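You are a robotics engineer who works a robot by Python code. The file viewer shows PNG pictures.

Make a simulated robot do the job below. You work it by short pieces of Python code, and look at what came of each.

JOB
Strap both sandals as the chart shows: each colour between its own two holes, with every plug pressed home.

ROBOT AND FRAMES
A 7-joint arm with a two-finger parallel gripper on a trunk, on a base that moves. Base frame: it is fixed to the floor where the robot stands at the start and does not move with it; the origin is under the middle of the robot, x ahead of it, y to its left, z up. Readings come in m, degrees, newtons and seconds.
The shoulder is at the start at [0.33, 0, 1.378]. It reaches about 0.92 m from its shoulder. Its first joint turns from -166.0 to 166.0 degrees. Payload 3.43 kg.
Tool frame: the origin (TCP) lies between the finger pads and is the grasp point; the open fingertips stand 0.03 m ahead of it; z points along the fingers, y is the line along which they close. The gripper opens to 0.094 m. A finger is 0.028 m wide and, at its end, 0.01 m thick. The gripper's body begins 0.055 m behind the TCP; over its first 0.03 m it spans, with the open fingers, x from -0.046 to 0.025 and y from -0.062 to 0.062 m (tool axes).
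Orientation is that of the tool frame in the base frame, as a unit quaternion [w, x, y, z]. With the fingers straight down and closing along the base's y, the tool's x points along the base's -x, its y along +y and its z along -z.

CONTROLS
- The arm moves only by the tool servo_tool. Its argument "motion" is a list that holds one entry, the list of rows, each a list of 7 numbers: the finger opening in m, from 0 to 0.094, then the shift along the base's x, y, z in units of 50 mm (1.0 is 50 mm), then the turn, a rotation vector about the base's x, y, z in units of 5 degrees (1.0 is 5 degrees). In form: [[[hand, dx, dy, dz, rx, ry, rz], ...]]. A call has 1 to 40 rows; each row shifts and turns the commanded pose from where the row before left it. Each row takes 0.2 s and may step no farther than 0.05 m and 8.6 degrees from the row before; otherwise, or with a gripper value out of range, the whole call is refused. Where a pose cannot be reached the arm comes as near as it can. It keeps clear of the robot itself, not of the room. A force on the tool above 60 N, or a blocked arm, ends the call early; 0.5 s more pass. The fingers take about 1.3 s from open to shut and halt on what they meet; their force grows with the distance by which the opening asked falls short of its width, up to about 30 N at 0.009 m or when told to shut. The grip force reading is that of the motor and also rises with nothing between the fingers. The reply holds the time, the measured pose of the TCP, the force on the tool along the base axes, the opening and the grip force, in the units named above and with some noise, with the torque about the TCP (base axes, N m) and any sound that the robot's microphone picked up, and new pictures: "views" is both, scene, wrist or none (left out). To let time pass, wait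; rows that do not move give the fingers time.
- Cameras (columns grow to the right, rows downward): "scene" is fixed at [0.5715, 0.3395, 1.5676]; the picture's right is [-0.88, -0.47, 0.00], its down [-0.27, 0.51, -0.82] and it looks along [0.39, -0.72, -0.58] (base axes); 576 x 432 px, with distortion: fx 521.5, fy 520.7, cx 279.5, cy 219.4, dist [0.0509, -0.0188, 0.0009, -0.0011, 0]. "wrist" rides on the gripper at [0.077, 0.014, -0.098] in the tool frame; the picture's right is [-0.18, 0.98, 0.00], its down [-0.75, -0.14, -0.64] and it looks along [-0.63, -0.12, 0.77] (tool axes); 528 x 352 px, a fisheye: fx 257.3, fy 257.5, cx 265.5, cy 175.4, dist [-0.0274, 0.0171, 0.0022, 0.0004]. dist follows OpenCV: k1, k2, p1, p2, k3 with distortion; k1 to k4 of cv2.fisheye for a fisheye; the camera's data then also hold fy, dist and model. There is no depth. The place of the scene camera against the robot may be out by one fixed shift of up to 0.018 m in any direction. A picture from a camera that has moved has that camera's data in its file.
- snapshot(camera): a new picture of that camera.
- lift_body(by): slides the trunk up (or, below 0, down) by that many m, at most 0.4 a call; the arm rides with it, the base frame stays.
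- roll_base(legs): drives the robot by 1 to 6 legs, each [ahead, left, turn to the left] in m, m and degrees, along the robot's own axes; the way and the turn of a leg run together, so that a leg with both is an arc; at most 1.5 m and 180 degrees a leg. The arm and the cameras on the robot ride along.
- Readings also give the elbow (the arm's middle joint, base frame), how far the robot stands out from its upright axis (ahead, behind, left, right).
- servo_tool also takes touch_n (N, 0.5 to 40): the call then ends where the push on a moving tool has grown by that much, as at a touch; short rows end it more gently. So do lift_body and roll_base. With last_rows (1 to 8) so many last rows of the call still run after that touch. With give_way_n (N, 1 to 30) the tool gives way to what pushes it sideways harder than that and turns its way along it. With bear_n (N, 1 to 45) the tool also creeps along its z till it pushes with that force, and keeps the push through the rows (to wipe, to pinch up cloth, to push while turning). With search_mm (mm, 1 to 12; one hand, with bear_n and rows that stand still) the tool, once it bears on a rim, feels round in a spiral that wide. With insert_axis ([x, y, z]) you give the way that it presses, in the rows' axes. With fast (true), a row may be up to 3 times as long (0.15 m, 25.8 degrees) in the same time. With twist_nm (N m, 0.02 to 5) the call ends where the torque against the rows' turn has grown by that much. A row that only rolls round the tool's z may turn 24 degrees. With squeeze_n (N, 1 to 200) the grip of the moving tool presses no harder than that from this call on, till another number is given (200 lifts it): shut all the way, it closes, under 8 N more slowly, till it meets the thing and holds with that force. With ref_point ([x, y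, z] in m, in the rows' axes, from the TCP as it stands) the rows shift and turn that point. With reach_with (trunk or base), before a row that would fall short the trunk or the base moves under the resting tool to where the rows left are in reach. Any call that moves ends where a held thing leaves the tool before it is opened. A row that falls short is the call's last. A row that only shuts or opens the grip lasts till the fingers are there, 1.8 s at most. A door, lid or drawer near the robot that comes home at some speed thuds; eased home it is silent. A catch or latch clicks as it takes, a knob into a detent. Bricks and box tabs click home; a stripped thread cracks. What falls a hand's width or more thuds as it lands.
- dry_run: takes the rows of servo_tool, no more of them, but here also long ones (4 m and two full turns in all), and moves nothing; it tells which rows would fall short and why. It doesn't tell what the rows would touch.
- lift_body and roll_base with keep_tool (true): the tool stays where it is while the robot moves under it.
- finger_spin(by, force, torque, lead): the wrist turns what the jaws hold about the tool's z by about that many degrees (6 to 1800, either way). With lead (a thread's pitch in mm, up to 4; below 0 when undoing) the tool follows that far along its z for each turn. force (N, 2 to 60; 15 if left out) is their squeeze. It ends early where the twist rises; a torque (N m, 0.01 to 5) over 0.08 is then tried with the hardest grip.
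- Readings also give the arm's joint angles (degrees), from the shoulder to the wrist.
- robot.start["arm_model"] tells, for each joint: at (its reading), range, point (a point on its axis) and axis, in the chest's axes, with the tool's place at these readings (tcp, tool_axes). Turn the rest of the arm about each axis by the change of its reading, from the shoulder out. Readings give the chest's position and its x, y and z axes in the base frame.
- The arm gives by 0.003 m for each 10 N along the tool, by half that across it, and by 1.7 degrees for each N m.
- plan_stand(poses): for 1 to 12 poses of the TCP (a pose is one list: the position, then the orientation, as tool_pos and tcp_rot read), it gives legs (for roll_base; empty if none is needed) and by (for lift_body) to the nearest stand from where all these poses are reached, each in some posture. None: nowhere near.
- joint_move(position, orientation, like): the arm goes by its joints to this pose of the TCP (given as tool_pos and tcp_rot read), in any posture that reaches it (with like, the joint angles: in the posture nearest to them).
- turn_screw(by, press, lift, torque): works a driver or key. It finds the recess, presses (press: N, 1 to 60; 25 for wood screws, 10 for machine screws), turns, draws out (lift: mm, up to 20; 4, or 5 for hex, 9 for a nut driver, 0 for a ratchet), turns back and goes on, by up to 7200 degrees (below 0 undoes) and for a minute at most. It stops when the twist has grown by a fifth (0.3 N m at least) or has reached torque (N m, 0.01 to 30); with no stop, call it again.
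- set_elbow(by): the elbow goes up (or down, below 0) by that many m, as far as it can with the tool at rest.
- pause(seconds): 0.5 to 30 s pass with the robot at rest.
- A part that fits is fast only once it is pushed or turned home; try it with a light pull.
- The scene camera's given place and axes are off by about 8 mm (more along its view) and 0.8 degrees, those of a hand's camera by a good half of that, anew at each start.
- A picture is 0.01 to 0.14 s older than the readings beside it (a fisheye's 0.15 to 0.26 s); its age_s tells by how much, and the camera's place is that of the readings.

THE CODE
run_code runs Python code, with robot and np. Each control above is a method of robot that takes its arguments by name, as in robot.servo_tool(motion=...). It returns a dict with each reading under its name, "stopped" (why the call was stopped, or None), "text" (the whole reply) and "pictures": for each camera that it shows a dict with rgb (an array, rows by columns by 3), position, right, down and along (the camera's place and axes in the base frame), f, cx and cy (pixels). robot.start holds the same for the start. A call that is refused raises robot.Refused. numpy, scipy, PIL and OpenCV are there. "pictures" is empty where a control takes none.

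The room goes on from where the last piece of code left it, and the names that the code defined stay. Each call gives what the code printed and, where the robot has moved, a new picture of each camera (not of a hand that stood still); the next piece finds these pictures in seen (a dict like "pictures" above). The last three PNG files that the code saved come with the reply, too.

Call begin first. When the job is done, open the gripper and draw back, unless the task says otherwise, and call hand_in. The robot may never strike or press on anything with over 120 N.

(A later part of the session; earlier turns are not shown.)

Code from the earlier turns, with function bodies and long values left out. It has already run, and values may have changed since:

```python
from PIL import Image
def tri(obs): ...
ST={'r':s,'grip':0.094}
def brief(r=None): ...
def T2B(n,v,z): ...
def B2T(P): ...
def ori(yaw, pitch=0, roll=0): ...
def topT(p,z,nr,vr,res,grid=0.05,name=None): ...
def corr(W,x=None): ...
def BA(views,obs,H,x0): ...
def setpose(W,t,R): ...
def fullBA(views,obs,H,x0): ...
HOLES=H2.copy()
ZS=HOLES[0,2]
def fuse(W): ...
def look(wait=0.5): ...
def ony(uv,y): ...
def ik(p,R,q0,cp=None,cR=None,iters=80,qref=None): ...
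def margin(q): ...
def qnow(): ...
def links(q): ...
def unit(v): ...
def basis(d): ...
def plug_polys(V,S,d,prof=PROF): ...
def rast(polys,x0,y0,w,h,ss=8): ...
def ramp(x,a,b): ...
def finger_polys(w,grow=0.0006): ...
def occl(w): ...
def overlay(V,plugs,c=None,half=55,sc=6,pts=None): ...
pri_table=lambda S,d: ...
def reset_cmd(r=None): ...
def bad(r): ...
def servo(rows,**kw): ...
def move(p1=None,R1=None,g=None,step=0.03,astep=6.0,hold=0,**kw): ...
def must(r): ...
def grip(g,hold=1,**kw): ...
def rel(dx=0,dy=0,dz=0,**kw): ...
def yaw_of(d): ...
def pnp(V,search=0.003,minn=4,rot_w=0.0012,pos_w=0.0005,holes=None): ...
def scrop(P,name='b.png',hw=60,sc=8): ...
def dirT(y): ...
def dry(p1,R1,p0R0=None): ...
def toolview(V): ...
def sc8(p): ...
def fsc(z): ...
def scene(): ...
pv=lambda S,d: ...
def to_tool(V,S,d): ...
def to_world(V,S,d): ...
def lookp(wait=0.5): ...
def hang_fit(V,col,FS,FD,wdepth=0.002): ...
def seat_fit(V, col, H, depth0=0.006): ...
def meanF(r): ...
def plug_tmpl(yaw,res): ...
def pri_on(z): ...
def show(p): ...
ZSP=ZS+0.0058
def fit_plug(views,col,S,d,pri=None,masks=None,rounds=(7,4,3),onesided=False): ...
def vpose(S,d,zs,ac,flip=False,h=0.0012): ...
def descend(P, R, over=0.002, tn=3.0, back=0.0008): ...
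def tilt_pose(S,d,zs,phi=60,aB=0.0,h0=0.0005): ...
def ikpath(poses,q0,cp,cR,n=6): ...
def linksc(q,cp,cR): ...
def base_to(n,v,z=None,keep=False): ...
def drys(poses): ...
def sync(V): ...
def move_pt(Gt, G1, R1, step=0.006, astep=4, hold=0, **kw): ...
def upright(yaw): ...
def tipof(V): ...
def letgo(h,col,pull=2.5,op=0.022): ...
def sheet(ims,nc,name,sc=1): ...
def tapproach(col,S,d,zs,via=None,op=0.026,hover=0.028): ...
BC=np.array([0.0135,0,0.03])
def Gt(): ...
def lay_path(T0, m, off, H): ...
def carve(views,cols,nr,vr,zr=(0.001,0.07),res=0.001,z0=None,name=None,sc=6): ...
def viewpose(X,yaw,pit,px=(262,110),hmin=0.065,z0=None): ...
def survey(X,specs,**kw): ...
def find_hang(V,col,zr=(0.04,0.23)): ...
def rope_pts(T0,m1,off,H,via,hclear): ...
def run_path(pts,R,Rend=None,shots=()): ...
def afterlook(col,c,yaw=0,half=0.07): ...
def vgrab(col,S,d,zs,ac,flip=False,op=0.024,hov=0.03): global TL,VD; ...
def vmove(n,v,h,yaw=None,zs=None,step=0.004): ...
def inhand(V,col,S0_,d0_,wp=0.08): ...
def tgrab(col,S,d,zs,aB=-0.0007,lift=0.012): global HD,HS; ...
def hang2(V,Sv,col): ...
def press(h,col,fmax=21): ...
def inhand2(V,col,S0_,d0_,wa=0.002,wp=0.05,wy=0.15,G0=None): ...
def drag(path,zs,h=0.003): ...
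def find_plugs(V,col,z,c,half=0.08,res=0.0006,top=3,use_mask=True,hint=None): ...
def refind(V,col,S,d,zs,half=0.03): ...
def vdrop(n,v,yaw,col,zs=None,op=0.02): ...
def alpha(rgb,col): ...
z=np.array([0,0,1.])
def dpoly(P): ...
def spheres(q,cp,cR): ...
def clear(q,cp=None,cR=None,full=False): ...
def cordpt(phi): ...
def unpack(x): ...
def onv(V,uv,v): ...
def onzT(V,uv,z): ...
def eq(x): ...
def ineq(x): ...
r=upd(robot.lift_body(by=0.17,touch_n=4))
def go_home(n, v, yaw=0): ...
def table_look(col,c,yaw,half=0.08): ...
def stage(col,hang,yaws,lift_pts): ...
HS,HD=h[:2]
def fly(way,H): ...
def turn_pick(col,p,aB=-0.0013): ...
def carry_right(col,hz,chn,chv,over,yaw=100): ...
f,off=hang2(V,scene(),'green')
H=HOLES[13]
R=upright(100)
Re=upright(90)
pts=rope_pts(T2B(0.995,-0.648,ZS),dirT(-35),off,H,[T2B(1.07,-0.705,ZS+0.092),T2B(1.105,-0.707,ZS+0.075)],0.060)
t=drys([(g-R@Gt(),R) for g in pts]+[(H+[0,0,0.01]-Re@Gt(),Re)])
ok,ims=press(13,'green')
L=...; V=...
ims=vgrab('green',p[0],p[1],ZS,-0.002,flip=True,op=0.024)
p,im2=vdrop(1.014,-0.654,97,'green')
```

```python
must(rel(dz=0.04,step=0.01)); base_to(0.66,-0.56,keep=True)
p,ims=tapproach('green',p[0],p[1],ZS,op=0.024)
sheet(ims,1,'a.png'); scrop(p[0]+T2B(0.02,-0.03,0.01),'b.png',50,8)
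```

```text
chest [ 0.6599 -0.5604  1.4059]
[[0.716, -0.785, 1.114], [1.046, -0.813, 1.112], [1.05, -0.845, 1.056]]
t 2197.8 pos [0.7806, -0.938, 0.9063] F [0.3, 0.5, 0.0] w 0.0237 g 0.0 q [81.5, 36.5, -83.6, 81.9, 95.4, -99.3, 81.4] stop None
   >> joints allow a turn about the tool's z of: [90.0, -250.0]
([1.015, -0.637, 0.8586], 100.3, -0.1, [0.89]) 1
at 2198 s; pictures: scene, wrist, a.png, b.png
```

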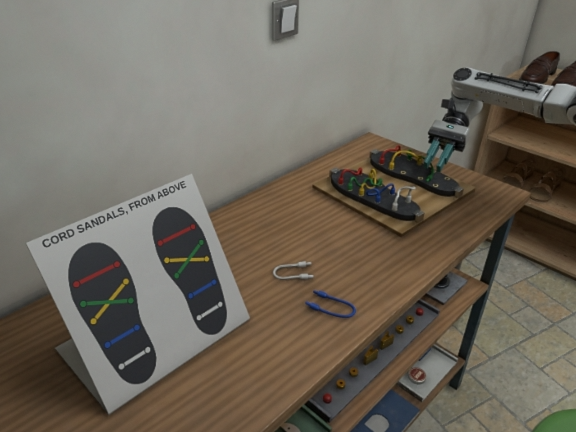

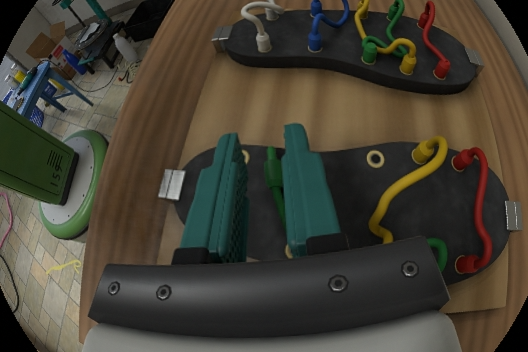

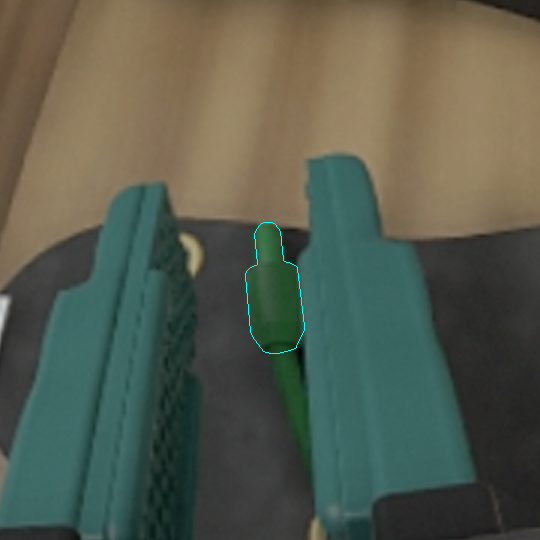

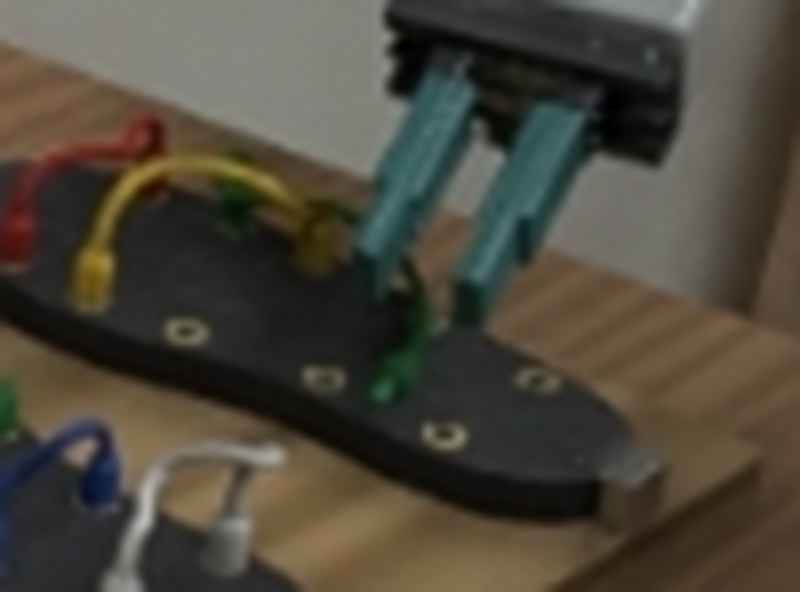

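```python
ims=tgrab('green',p[0],p[1],ZS,aB=-0.001)
sheet(ims,2,'c.png')
H=HOLES[17]
way=[(T2B(1.035,-0.665,ZS+0.055),ori(-85,-35)),(T2B(1.075,-0.68,ZS+0.10),ori(-82,0)),(T2B(1.095,-0.67,ZS+0.11),ori(-82,15)),(T2B(1.09,-0.635,ZS+0.085),upright(-82))]
t=drys([(g-R@Gt(),R) for g,R in way]+[(H+0.01*z-way[-1][1]@Gt(),way[-1][1])]); print(t)
assert 'every row is in reach' in t
ims=[]
for g,R in way:
    must(move_pt(Gt(),g,R,step=0.004,astep=3,touch_n=5)); scrop(T2B(1.09,-0.67,ZS+0.04),'tmp.png',50,5); ims.append(np.array(Image.open('tmp.png').convert('RGB')))
brief(); sheet(ims,2,'a.png')
```

```text
touch dz -0.00013193685442025593
before grip ([1.0146, -0.6369, 0.8585], 100.7, -0.9, [0.91]) along err -0.0 side 0.6 hA 0.2
width 0.0104 [0.0, 0.8, 0.9]
in hand [-0.0026  0.      0.038 ] [0.498  0.     0.8672] (array([-0.0026, -0.0004,  0.0385]), array([ 0.4759, -0.0308,  0.879 ]), [0.73]) pitch 28.4 0.0104
every row is in reach
t 2216.6 pos [0.8589, -0.906, 0.9577] F [-0.9, -0.7, -0.8] w 0.0104 g 29.7 q [56.0, 49.6, -112.1, 110.6, 26.0, -111.0, 142.4] stop None
   >> joints allow a turn about the tool's z of: [70.0, -350.0]
at 2217 s; pictures: scene, wrist, c.png, tmp.png, a.png
```

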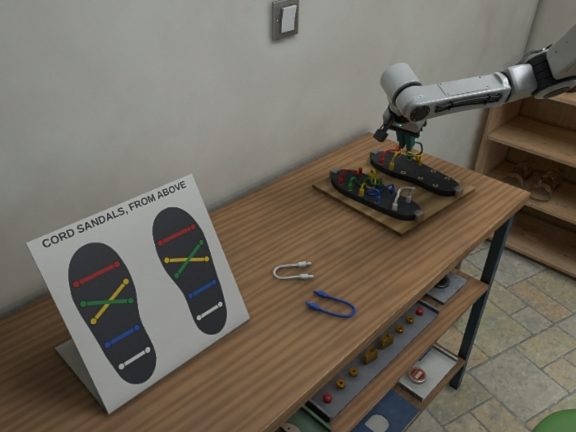

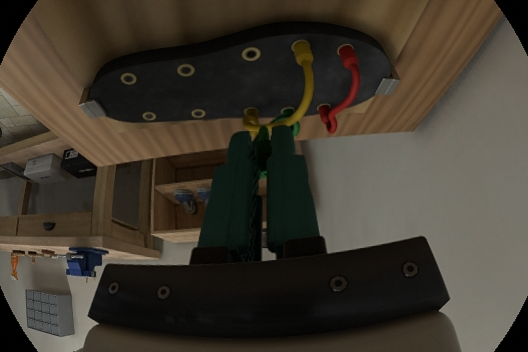

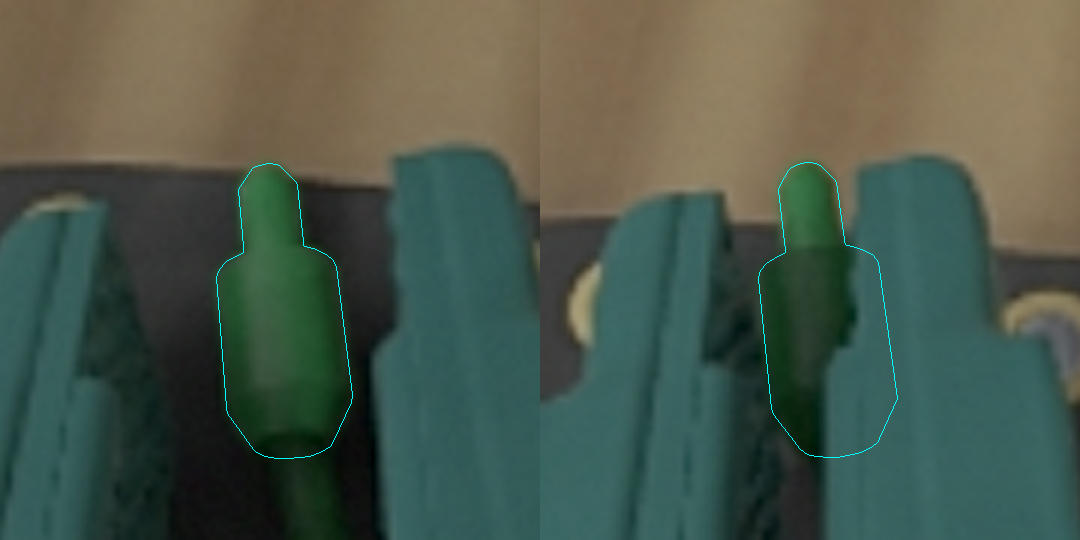

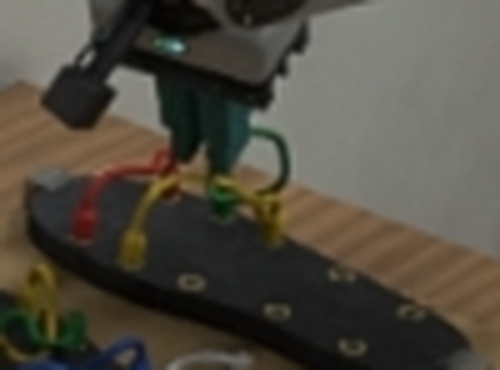

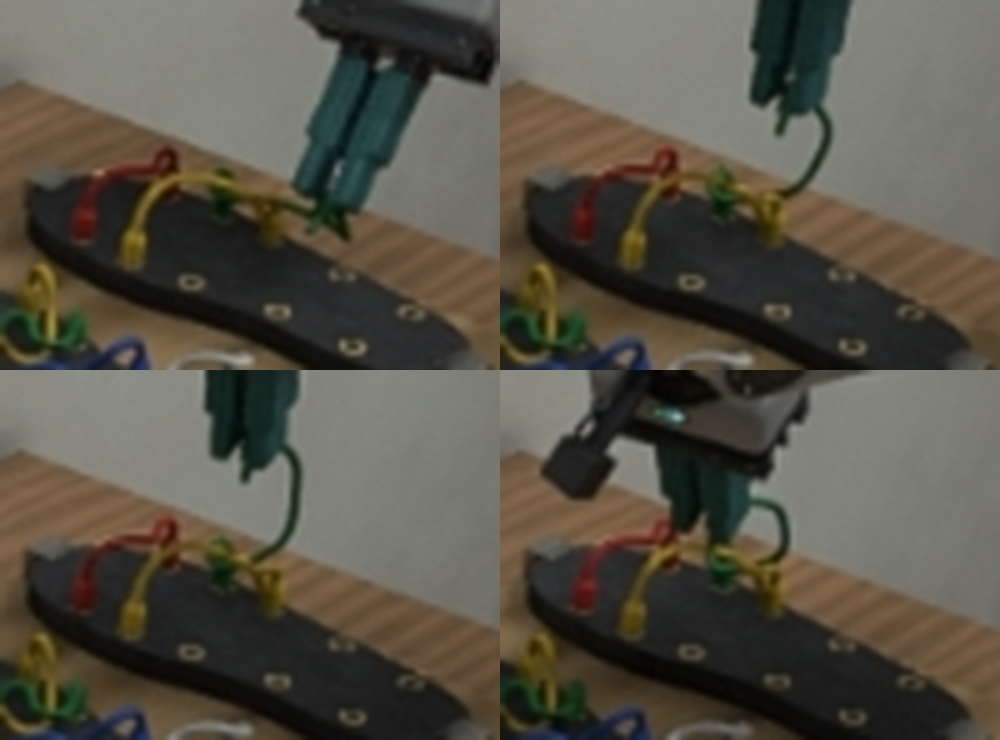

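```python
fly([(H+0.06*z,upright(-80)),(H+0.036*z,upright(-80))],H)
```

```text
t 2221.1 pos [0.8582, -0.8976, 0.907] F [-0.2, 0.8, 0.7] w 0.0104 g 30.0 q [54.9, 48.1, -116.9, 104.4, 23.4, -104.1, 143.0] stop None
   >> mean force: [-0.32, -0.08, 0.03]
at 2222 s; pictures: scene, wrist, a.png, b.png
```

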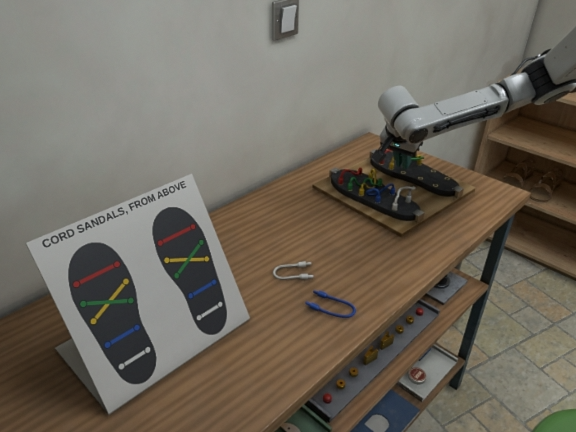

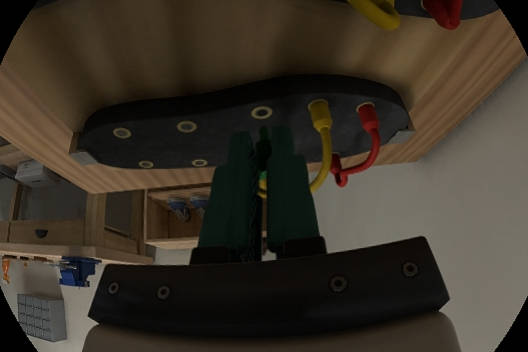

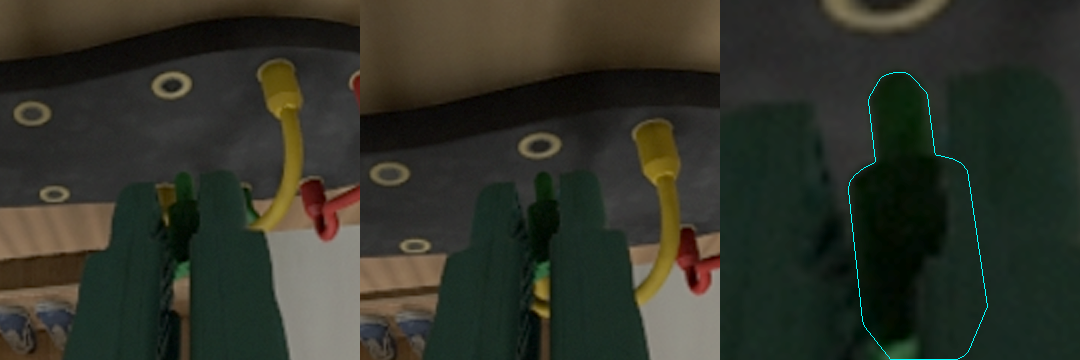

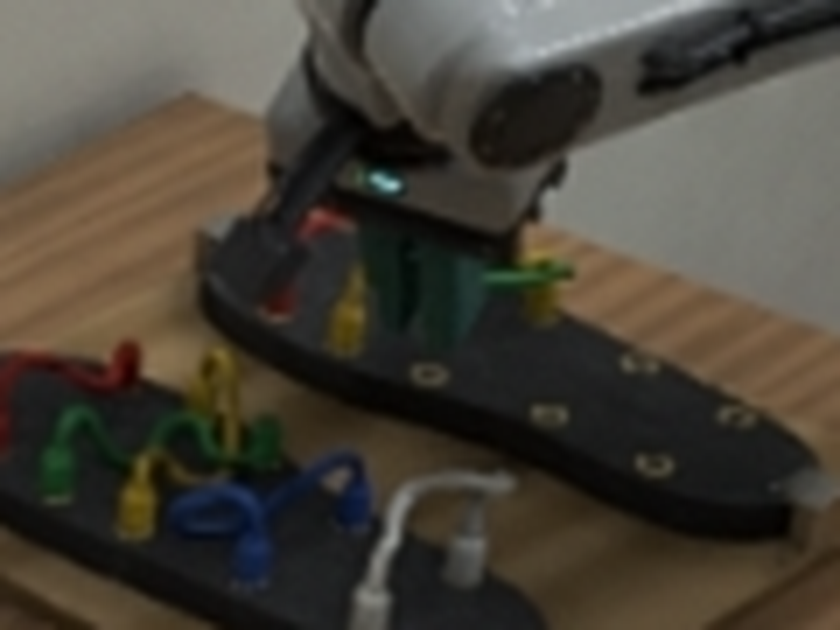

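```python
def survey_R(n):
    must(rel(dz=0.03,step=0.01))
    P,R=viewpose(T2B(n,-0.665,ZSP),-20,-25,px=(262,90),hmin=0.08); must(move(P,R,g=0.085)); V=lookp(0.8)
    sheet([topT(V,ZS,(n-0.1,n+0.1),(-0.75,-0.58),0.0003,0.02)],1,'b.png'); scrop(T2B(n,-0.66,ZS+0.02),'c.png',45,9)
ok,ims=press(17,'green'); brief()
if ok:
    ims+=letgo(17,'green'); survey_R(1.08)
sheet(ims,3,'a.png')
```

```text
aligned [-0.281  -0.4612  0.2982] rings 2 axis [-0.0028 -0.0037 -1.    ]
depth,Fz,Flat [(-0.6, -0.0, 0.4), (0.8, 0.0, 0.4), (1.8, 0.7, 0.5), (3.0, 2.4, 0.8), (3.9, 3.7, 1.0), (5.3, 3.1, 0.7), (6.2, 4.6, 0.9), (6.9, 7.3, 1.5), (7.7, 9.7, 2.1), (8.1, 11.0, 2.8), (10.1, 9.1, 1.1), (11.9, 9.2, 1.0), (12.2, 11.2, 0.9), (12.2, 16.5, 1.2), (12.3, 19.1, 1.9), (12.3, 21.0, 2.0), (12.5, 23.0, 0.7)] offset [  0.058   -0.7099 -12.5399] w 0.0099 rim 0 ok True
t 2249.8 pos [0.8577, -0.8983, 0.8829] F [1.3, -0.4, 22.0] w 0.0099 g 30.4 q [53.9, 47.0, -118.6, 100.2, 21.6, -100.9, 143.9] stop None
   >> mean force: [1.05, -0.97, 22.85]
pull -4.8 rise mm 0.15
seat gap mm 0.35 [0.94]
at 2272 s; pictures: scene, wrist, b.png, c.png, a.png
```

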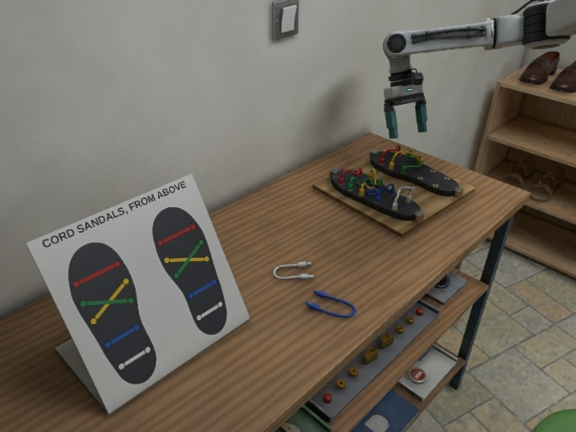

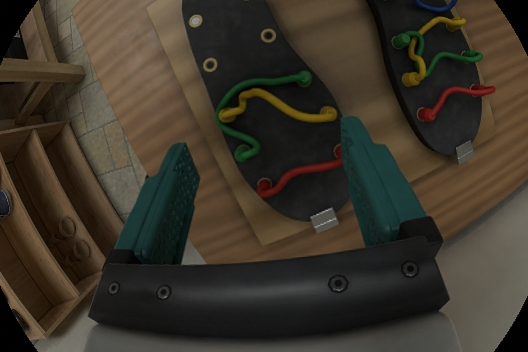

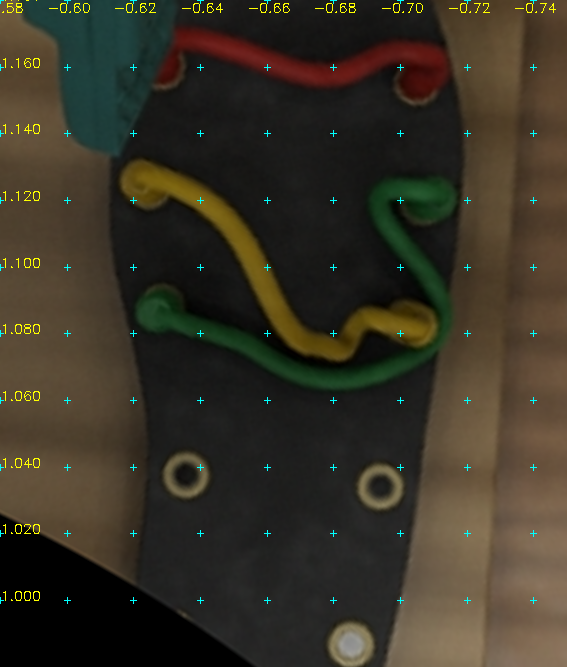

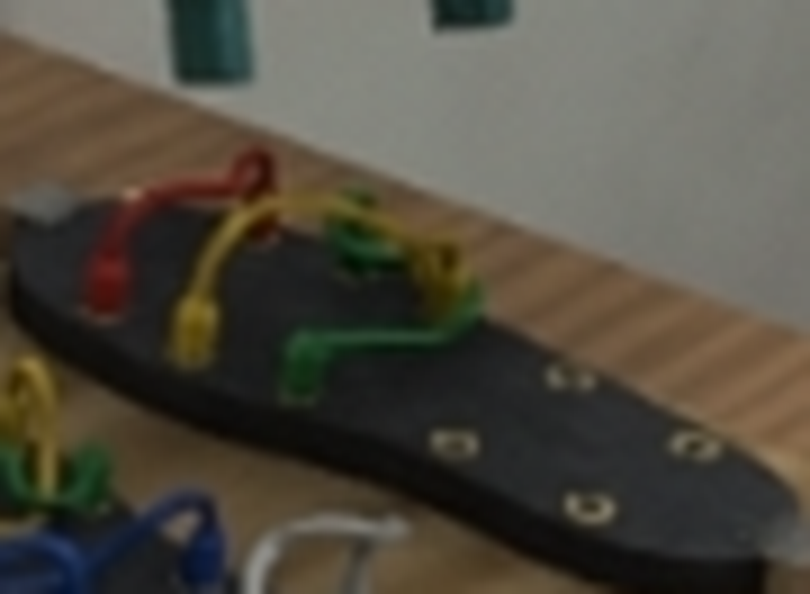

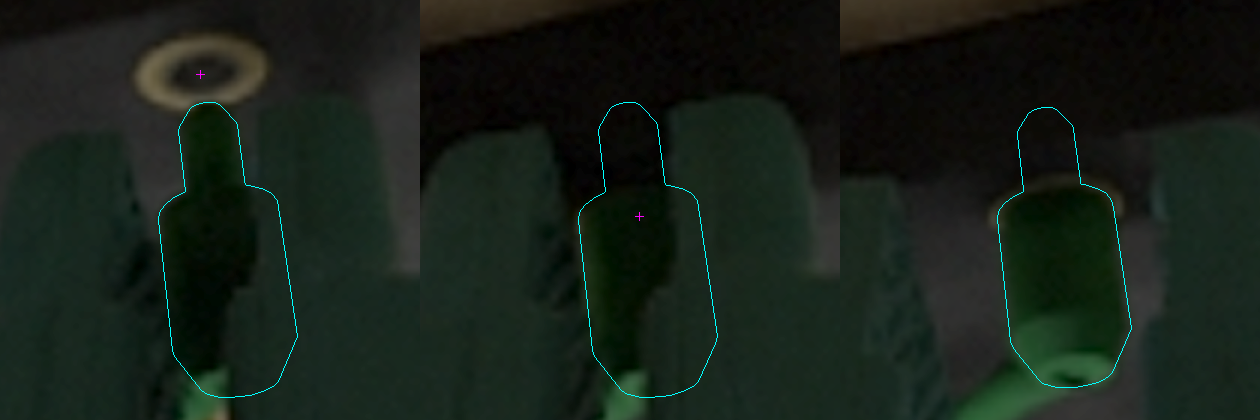

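```python
Vt=lookp(0.5)
X=T2B(1.08,-0.68,ZS+0.02)
P,R=viewpose(X,0,25,px=(262,130),hmin=0.065); print(B2T(P),drys([(P,R)]))
must(move(P,R,g=0.085)); Vh=lookp(0.8); print(Vh['npnp'])
Vt2=Vt
a=overlay(Vt,[],c=(270,115),half=75,sc=6); b=overlay(Vh,[],c=(265,130),half=75,sc=6)
sheet([a,b],2,'a.png')
```

```text
[ 1.0151 -0.6726  0.9506] every row is in reach
4
at 2275 s; pictures: scene, wrist, a.png
```

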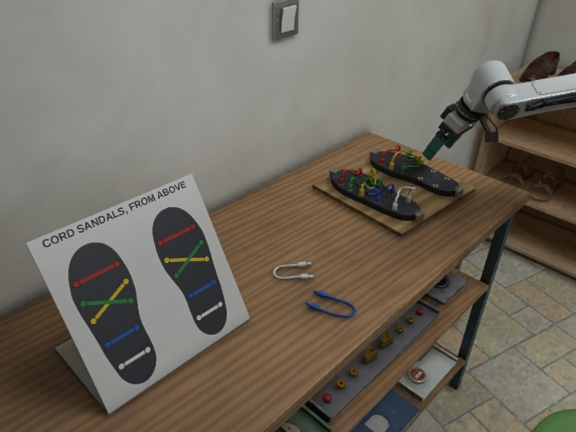

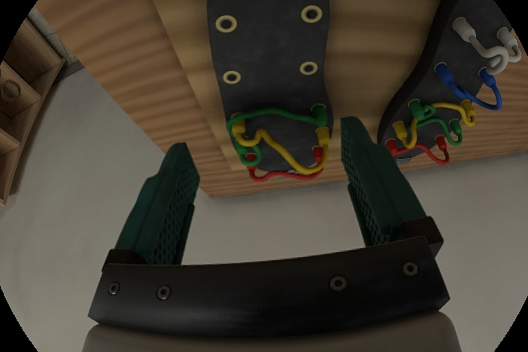

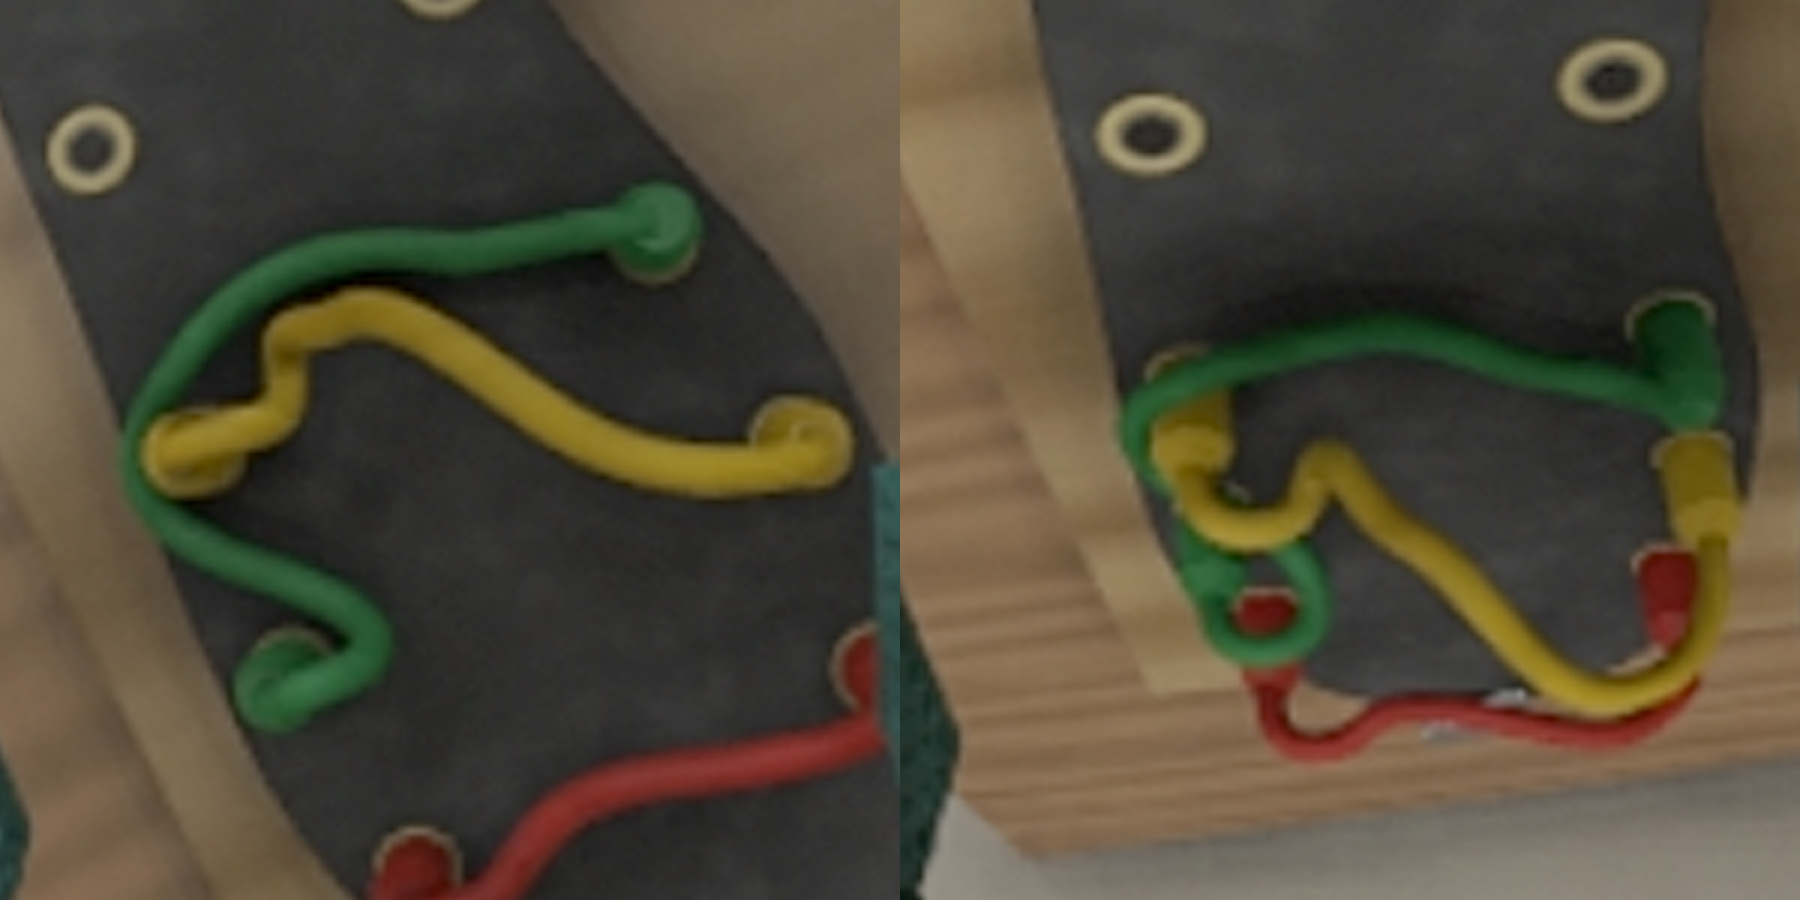

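```python
def dens(P,k=8):
    P=np.array(P,float); return np.vstack([np.linspace(a,b,k,endpoint=False) for a,b in zip(P[:-1],P[1:])]+[P[-1:]])
def match(top,heel):
    A=dens(top)/6+[195,40]; out=[]
    for x,y in heel:
        uv=(190+(x-900)/6,55+y/6); c=[tri([(Vt,a),(Vh,uv)]) for a in A]
        c=[(e[0],X) for X,e in c if 0.0<X[2]-ZS<0.07]; e,X=min(c,key=lambda t:t[0]); out.append(np.r_[B2T(X-[0,0,ZS]),e])
    return np.array(out)
gt=[(650,220),(560,235),(470,252),(400,248),(330,255),(260,285),(200,345),(150,410),(135,460),(150,510),(200,548)]
gh=[(1670,400),(1600,385),(1520,368),(1460,348),(1400,333),(1340,340),(1270,358),(1200,378),(1150,400),(1135,430)]
yt=[(815,445),(770,468),(700,472),(620,455),(540,405),(460,350),(400,315),(360,308),(295,330),(285,380),(270,420),(220,440),(175,455)]
yh=[(1712,620),(1680,675),(1610,697),(1560,680),(1490,610),(1430,550),(1370,505),(1330,462),(1305,495),(1270,528),(1215,520),(1185,480)]
GC=match(gt,gh); YC=match(yt,yh); print(GC.round(4)); print(YC.round(4))
```

```text
[[ 1.0869 -0.631   0.016   0.0002]
 [ 1.0834 -0.641   0.0143  0.0001]
 [ 1.0794 -0.6525  0.0124  0.0003]
 [ 1.0746 -0.6601  0.011   0.0001]
 [ 1.0708 -0.6679  0.0098  0.0001]
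 [ 1.0691 -0.6764  0.0108  0.0002]
 [ 1.0702 -0.6863  0.011   0.0001]
 [ 1.0732 -0.6968  0.01    0.0003]
 [ 1.0778 -0.7057  0.0087  0.    ]
 [ 1.083  -0.7095  0.0097  0.    ]]
[[ 1.1231 -0.6271  0.0336  0.0001]
 [ 1.1221 -0.6339  0.043   0.0001]
 [ 1.1153 -0.6457  0.0483  0.0001]
 [ 1.1064 -0.6528  0.0487  0.0001]
 [ 1.09   -0.6613  0.0447  0.    ]
 [ 1.0818 -0.668   0.0388  0.    ]
 [ 1.0797 -0.6751  0.0316  0.0002]
 [ 1.0808 -0.6804  0.0227  0.0001]
 [ 1.0859 -0.6851  0.0242  0.    ]
 [ 1.0869 -0.6905  0.0282  0.    ]
 [ 1.0853 -0.6982  0.0264  0.    ]
 [ 1.0843 -0.7018  0.0193  0.0004]]
at 2275 s; pictures: none, as the robot has not moved
```

```python
R=ori(90,35)
way=[(T2B(1.035,-0.683,ZS+0.07),ori(50,30)),(T2B(1.04,-0.683,ZS+0.05),R),(T2B(1.047,-0.683,ZS+0.0165),R)]
t=drys([(g-R_@BC,R_) for g,R_ in way]+[(T2B(1.10,-0.665,ZS+0.058)-ori(90,15)@BC,ori(90,15))]); print(t)
assert 'every row is in reach' in t
grip(0.0135)
for g,R_ in way: must(move_pt(BC,g,R_,step=0.006,astep=4,touch_n=4))
V=lookp(0.6); sync(V); print(V['npnp'],B2T(V['tool']+V['toolR']@BC-[0,0,ZS]),ST['r']['gripper_width'])
must(move_pt(BC,T2B(1.047,-0.683,ZS+0.0165),R,step=0.002))
must(move_pt(BC,T2B(1.0695,-0.683,ZS+0.0165),R,step=0.0015,touch_n=2.5))
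V2=lookp(0.6); print(V2['npnp'],B2T(V2['tool']+V2['toolR']@BC-[0,0,ZS])); brief()
sheet([overlay(V,[],c=(250,130),half=70,sc=5),overlay(V2,[],c=(262,130),half=70,sc=5)],2,'a.png'); scrop(T2B(1.085,-0.67,ZS+0.02),'b.png',45,9)
```

```text
every row is in reach
3 [ 1.0468 -0.6825  0.0174] 0.0134
4 [ 1.0695 -0.6816  0.0162]
t 2290.1 pos [0.8223, -0.9712, 0.9016] F [-0.6, 0.4, 0.1] w 0.0133 g 0.0 q [67.7, 74.3, -125.0, 91.3, 113.4, -44.2, -84.3] stop None
   >> mean force: [-0.68, 0.23, 0.07]
at 2290 s; pictures: scene, wrist, a.png, b.png
```

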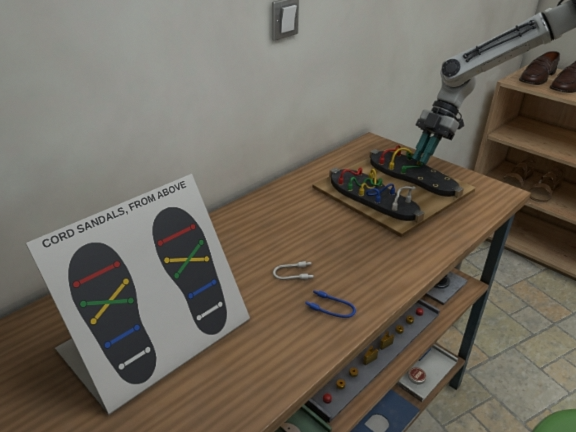

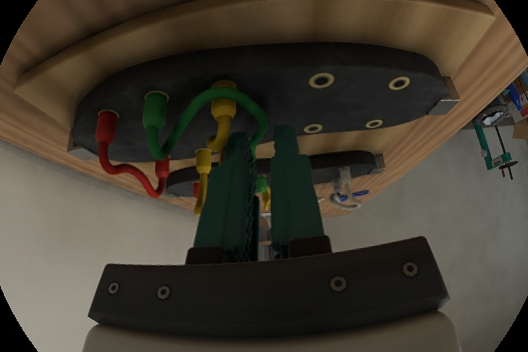

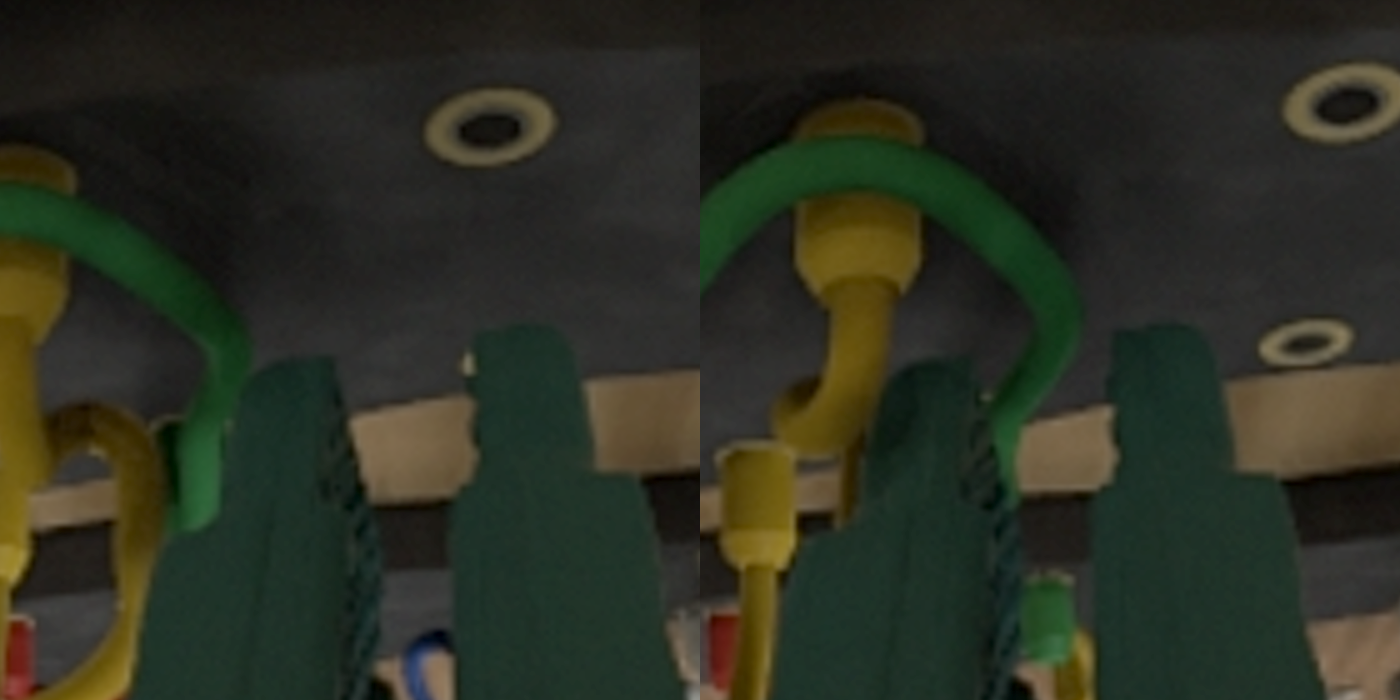

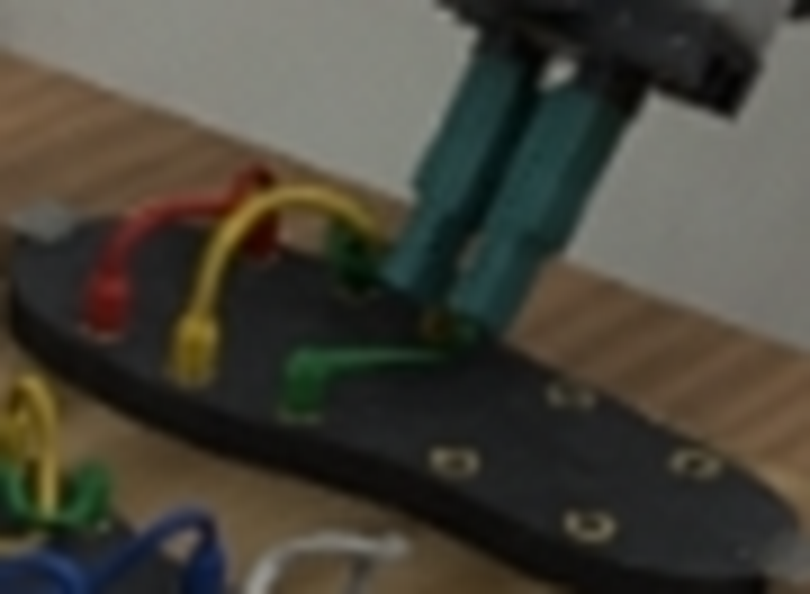

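```python
def sc_im(P,hw=45,sc=6):
    scrop(P,'/tmp/t.png',hw,sc); return np.array(Image.open('/tmp/t.png').convert('RGB'))
must(move_pt(BC,T2B(1.0695,-0.684,ZS+0.006),R,step=0.001,touch_n=3))
r=grip(0.0); print('w',r['gripper_width'],r['wrist_force'])
ims=[overlay(look(0.4),[],c=(250,120),half=90,sc=3)]
if r['gripper_width']>0.003:
    for g,R_ in [(T2B(1.068,-0.68,ZS+0.028),R),(T2B(1.072,-0.670,ZS+0.048),ori(90,25)),(T2B(1.08,-0.666,ZS+0.056),ori(90,20))]:
        r=move_pt(BC,g,R_,step=0.002,astep=2,touch_n=2.5,hold=2); print(r['stopped'],meanF(r).round(1))
        ims.append(overlay(look(0.4),[],c=(250,100),half=90,sc=3))
        if r['stopped']: break
sheet(ims,2,'a.png'); scrop(T2B(1.085,-0.67,ZS+0.03),'b.png',45,9)
```

```text
t 2292.4 pos [0.8216, -0.9728, 0.8953] F [0.3, 0.0, 0.6] w 0.0134 g 0.2 q [67.7, 73.5, -124.8, 90.3, 113.1, -44.5, -84.8] stop stopped in row 9: the force on the tool changed by as much as was asked; the commanded pose now lies on the row's line, as far along as the tool got
   >> joints allow a turn about the tool's z of: [290.0, -90.0] | stopped in row 9: the force on the tool changed by as much as was asked; the commanded pose now lies on the row's line, as far along as the tool got
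Traceback (most recent call last):
  File "code163", line 3, in <module>
    must(move_pt(BC,T2B(1.0695,-0.684,ZS+0.006),R,step=0.001,touch_n=3))
    ~~~~^^^^^^^^^^^^^^^^^^^^^^^^^^^^^^^^^^^^^^^^^^^^^^^^^^^^^^^^^^^^^^^^
  File "code19", line 28, in must
    if bad(r): brief(r); raise RuntimeError('move failed')
                         ^^^^^^^^^^^^^^^^^^^^^^^^^^^^^^^^^
RuntimeError: move failed
at 2292 s; pictures: scene, wrist
```

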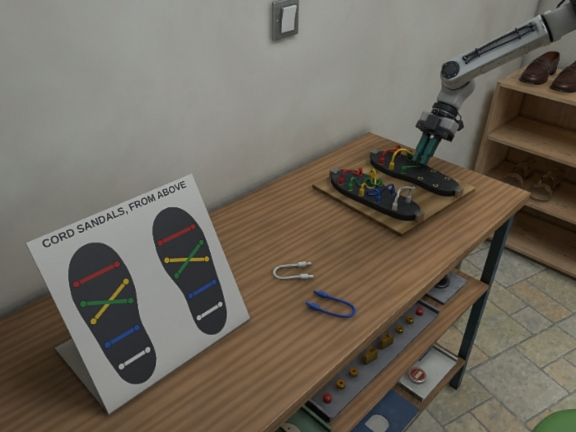

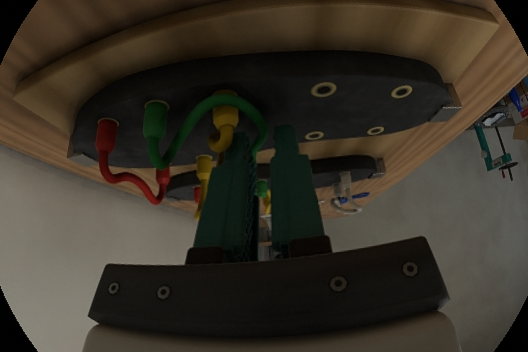

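```python
V=lookp(1.0); print(V['npnp'],B2T(V['tool']+V['toolR']@BC-[0,0,ZS]),meanF(ST['r']))
sheet([overlay(V,[],c=(250,130),half=55,sc=8)],1,'a.png')
```

```text
4 [ 1.0698 -0.6827  0.0128] [0.04 0.5  0.06]
at 2293 s; pictures: scene, wrist, a.png
```

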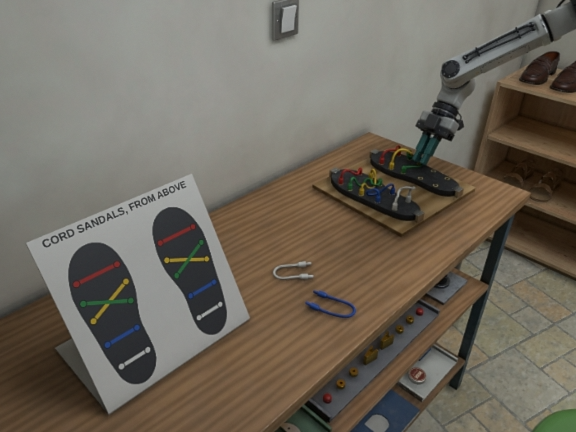

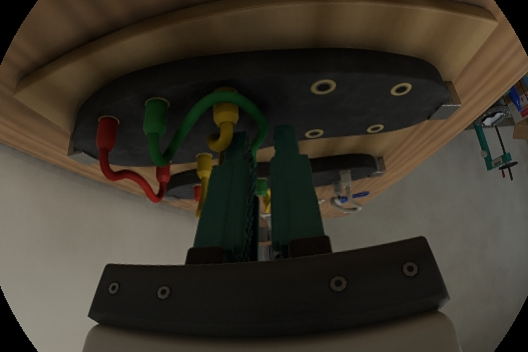

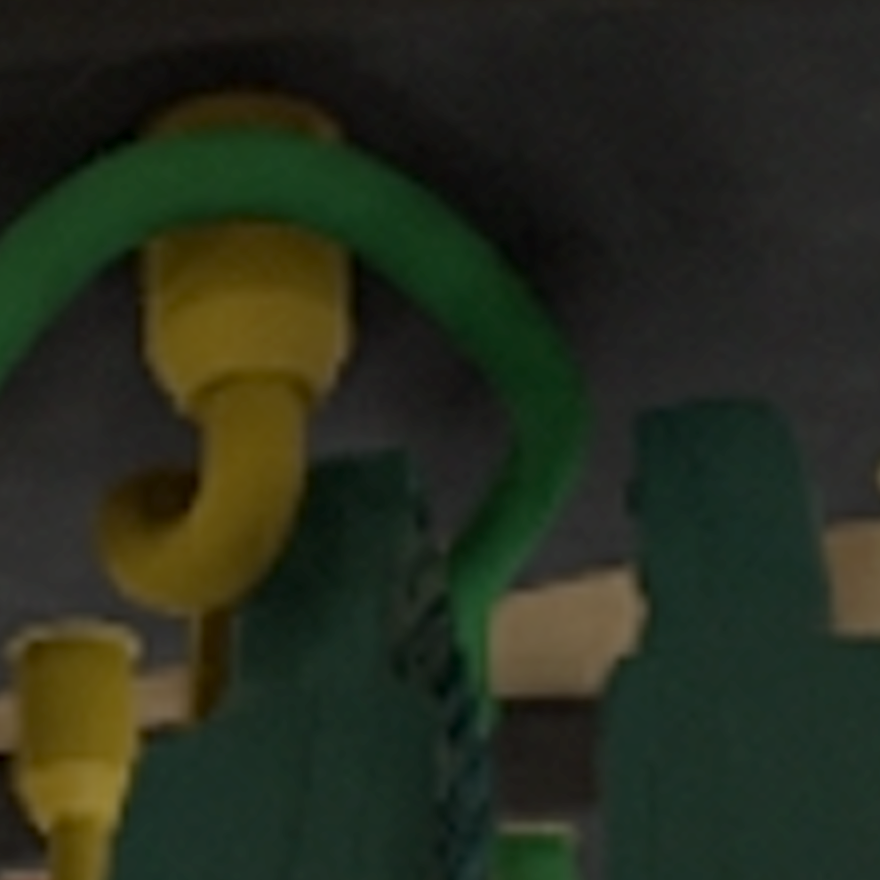

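```python
reset_cmd()
r=move_pt(BC,T2B(1.0685,-0.6795,ZS+0.0045),R,step=0.001,touch_n=3.5); print(r['stopped'])
V=lookp(0.6); print(V['npnp'],B2T(V['tool']+V['toolR']@BC-[0,0,ZS]),meanF(ST['r']))
r=grip(0.0); print('w',r['gripper_width'],r['wrist_force'])
ims=[overlay(look(0.4),[],c=(250,120),half=90,sc=3)]
if r['gripper_width']>0.003:
    for g,R_ in [(T2B(1.067,-0.676,ZS+0.026),R),(T2B(1.071,-0.668,ZS+0.044),ori(90,25)),(T2B(1.079,-0.663,ZS+0.053),ori(90,20))]:
        r=move_pt(BC,g,R_,step=0.002,astep=2,touch_n=3,hold=2); print(r['stopped'],meanF(r).round(1))
        ims.append(overlay(look(0.4),[],c=(250,100),half=90,sc=3))
        if r['stopped']: break
sheet(ims,2,'a.png'); scrop(T2B(1.085,-0.67,ZS+0.03),'b.png',45,9)
```

```text
None
3 [ 1.0679 -0.6777  0.0049] [ 0.23 -0.39  1.76]
w 0.004 [1.7, -0.9, 1.9]
Traceback (most recent call last):
  File "code165", line 5, in <module>
    ims=[overlay(look(0.4),[],c=(250,120),half=90,sc=3)]
                 ~~~~^^^^^
  File "code14", line 10, in look
    def look(wait=0.5): return fuse(shot(wait))
                                    ~~~~^^^^^^
  File "code8", line 10, in shot
    r=upd(robot.pause(seconds=wait))
          ~~~~~~~~~~~^^^^^^^^^^^^^^
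Refused: 0.4 is not a number from 0.5 to 30
at 2297 s; pictures: scene, wrist
```

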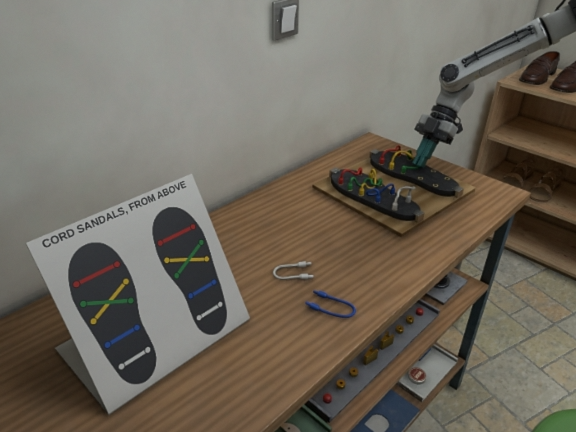

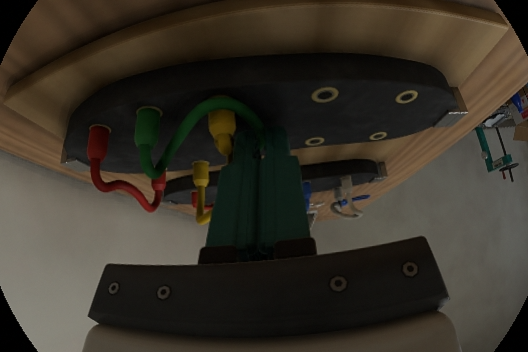

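```python
ims=[]
for g,R_ in [(T2B(1.066,-0.675,ZS+0.02),R),(T2B(1.069,-0.668,ZS+0.035),ori(90,30)),(T2B(1.074,-0.661,ZS+0.046),ori(90,25)),(T2B(1.084,-0.657,ZS+0.051),ori(90,20))]:
    r=move_pt(BC,g,R_,step=0.002,astep=2,touch_n=3.5,hold=2); print(r['stopped'],meanF(r).round(1),r['gripper_width'])
    ims.append(overlay(look(0.5),[],c=(250,100),half=90,sc=3))
    if r['stopped']: break
sheet(ims,2,'a.png'); scrop(T2B(1.085,-0.67,ZS+0.03),'b.png',45,9)
```

```text
None [-0.1 -0.2 -0.4] 0.0039
None [-0.3 -0.6 -0.5] 0.0039
None [ 0.2 -0.4  0.1] 0.0039
None [ 0.  -0.4 -0.3] 0.0039
at 2308 s; pictures: scene, wrist, a.png, b.png
```

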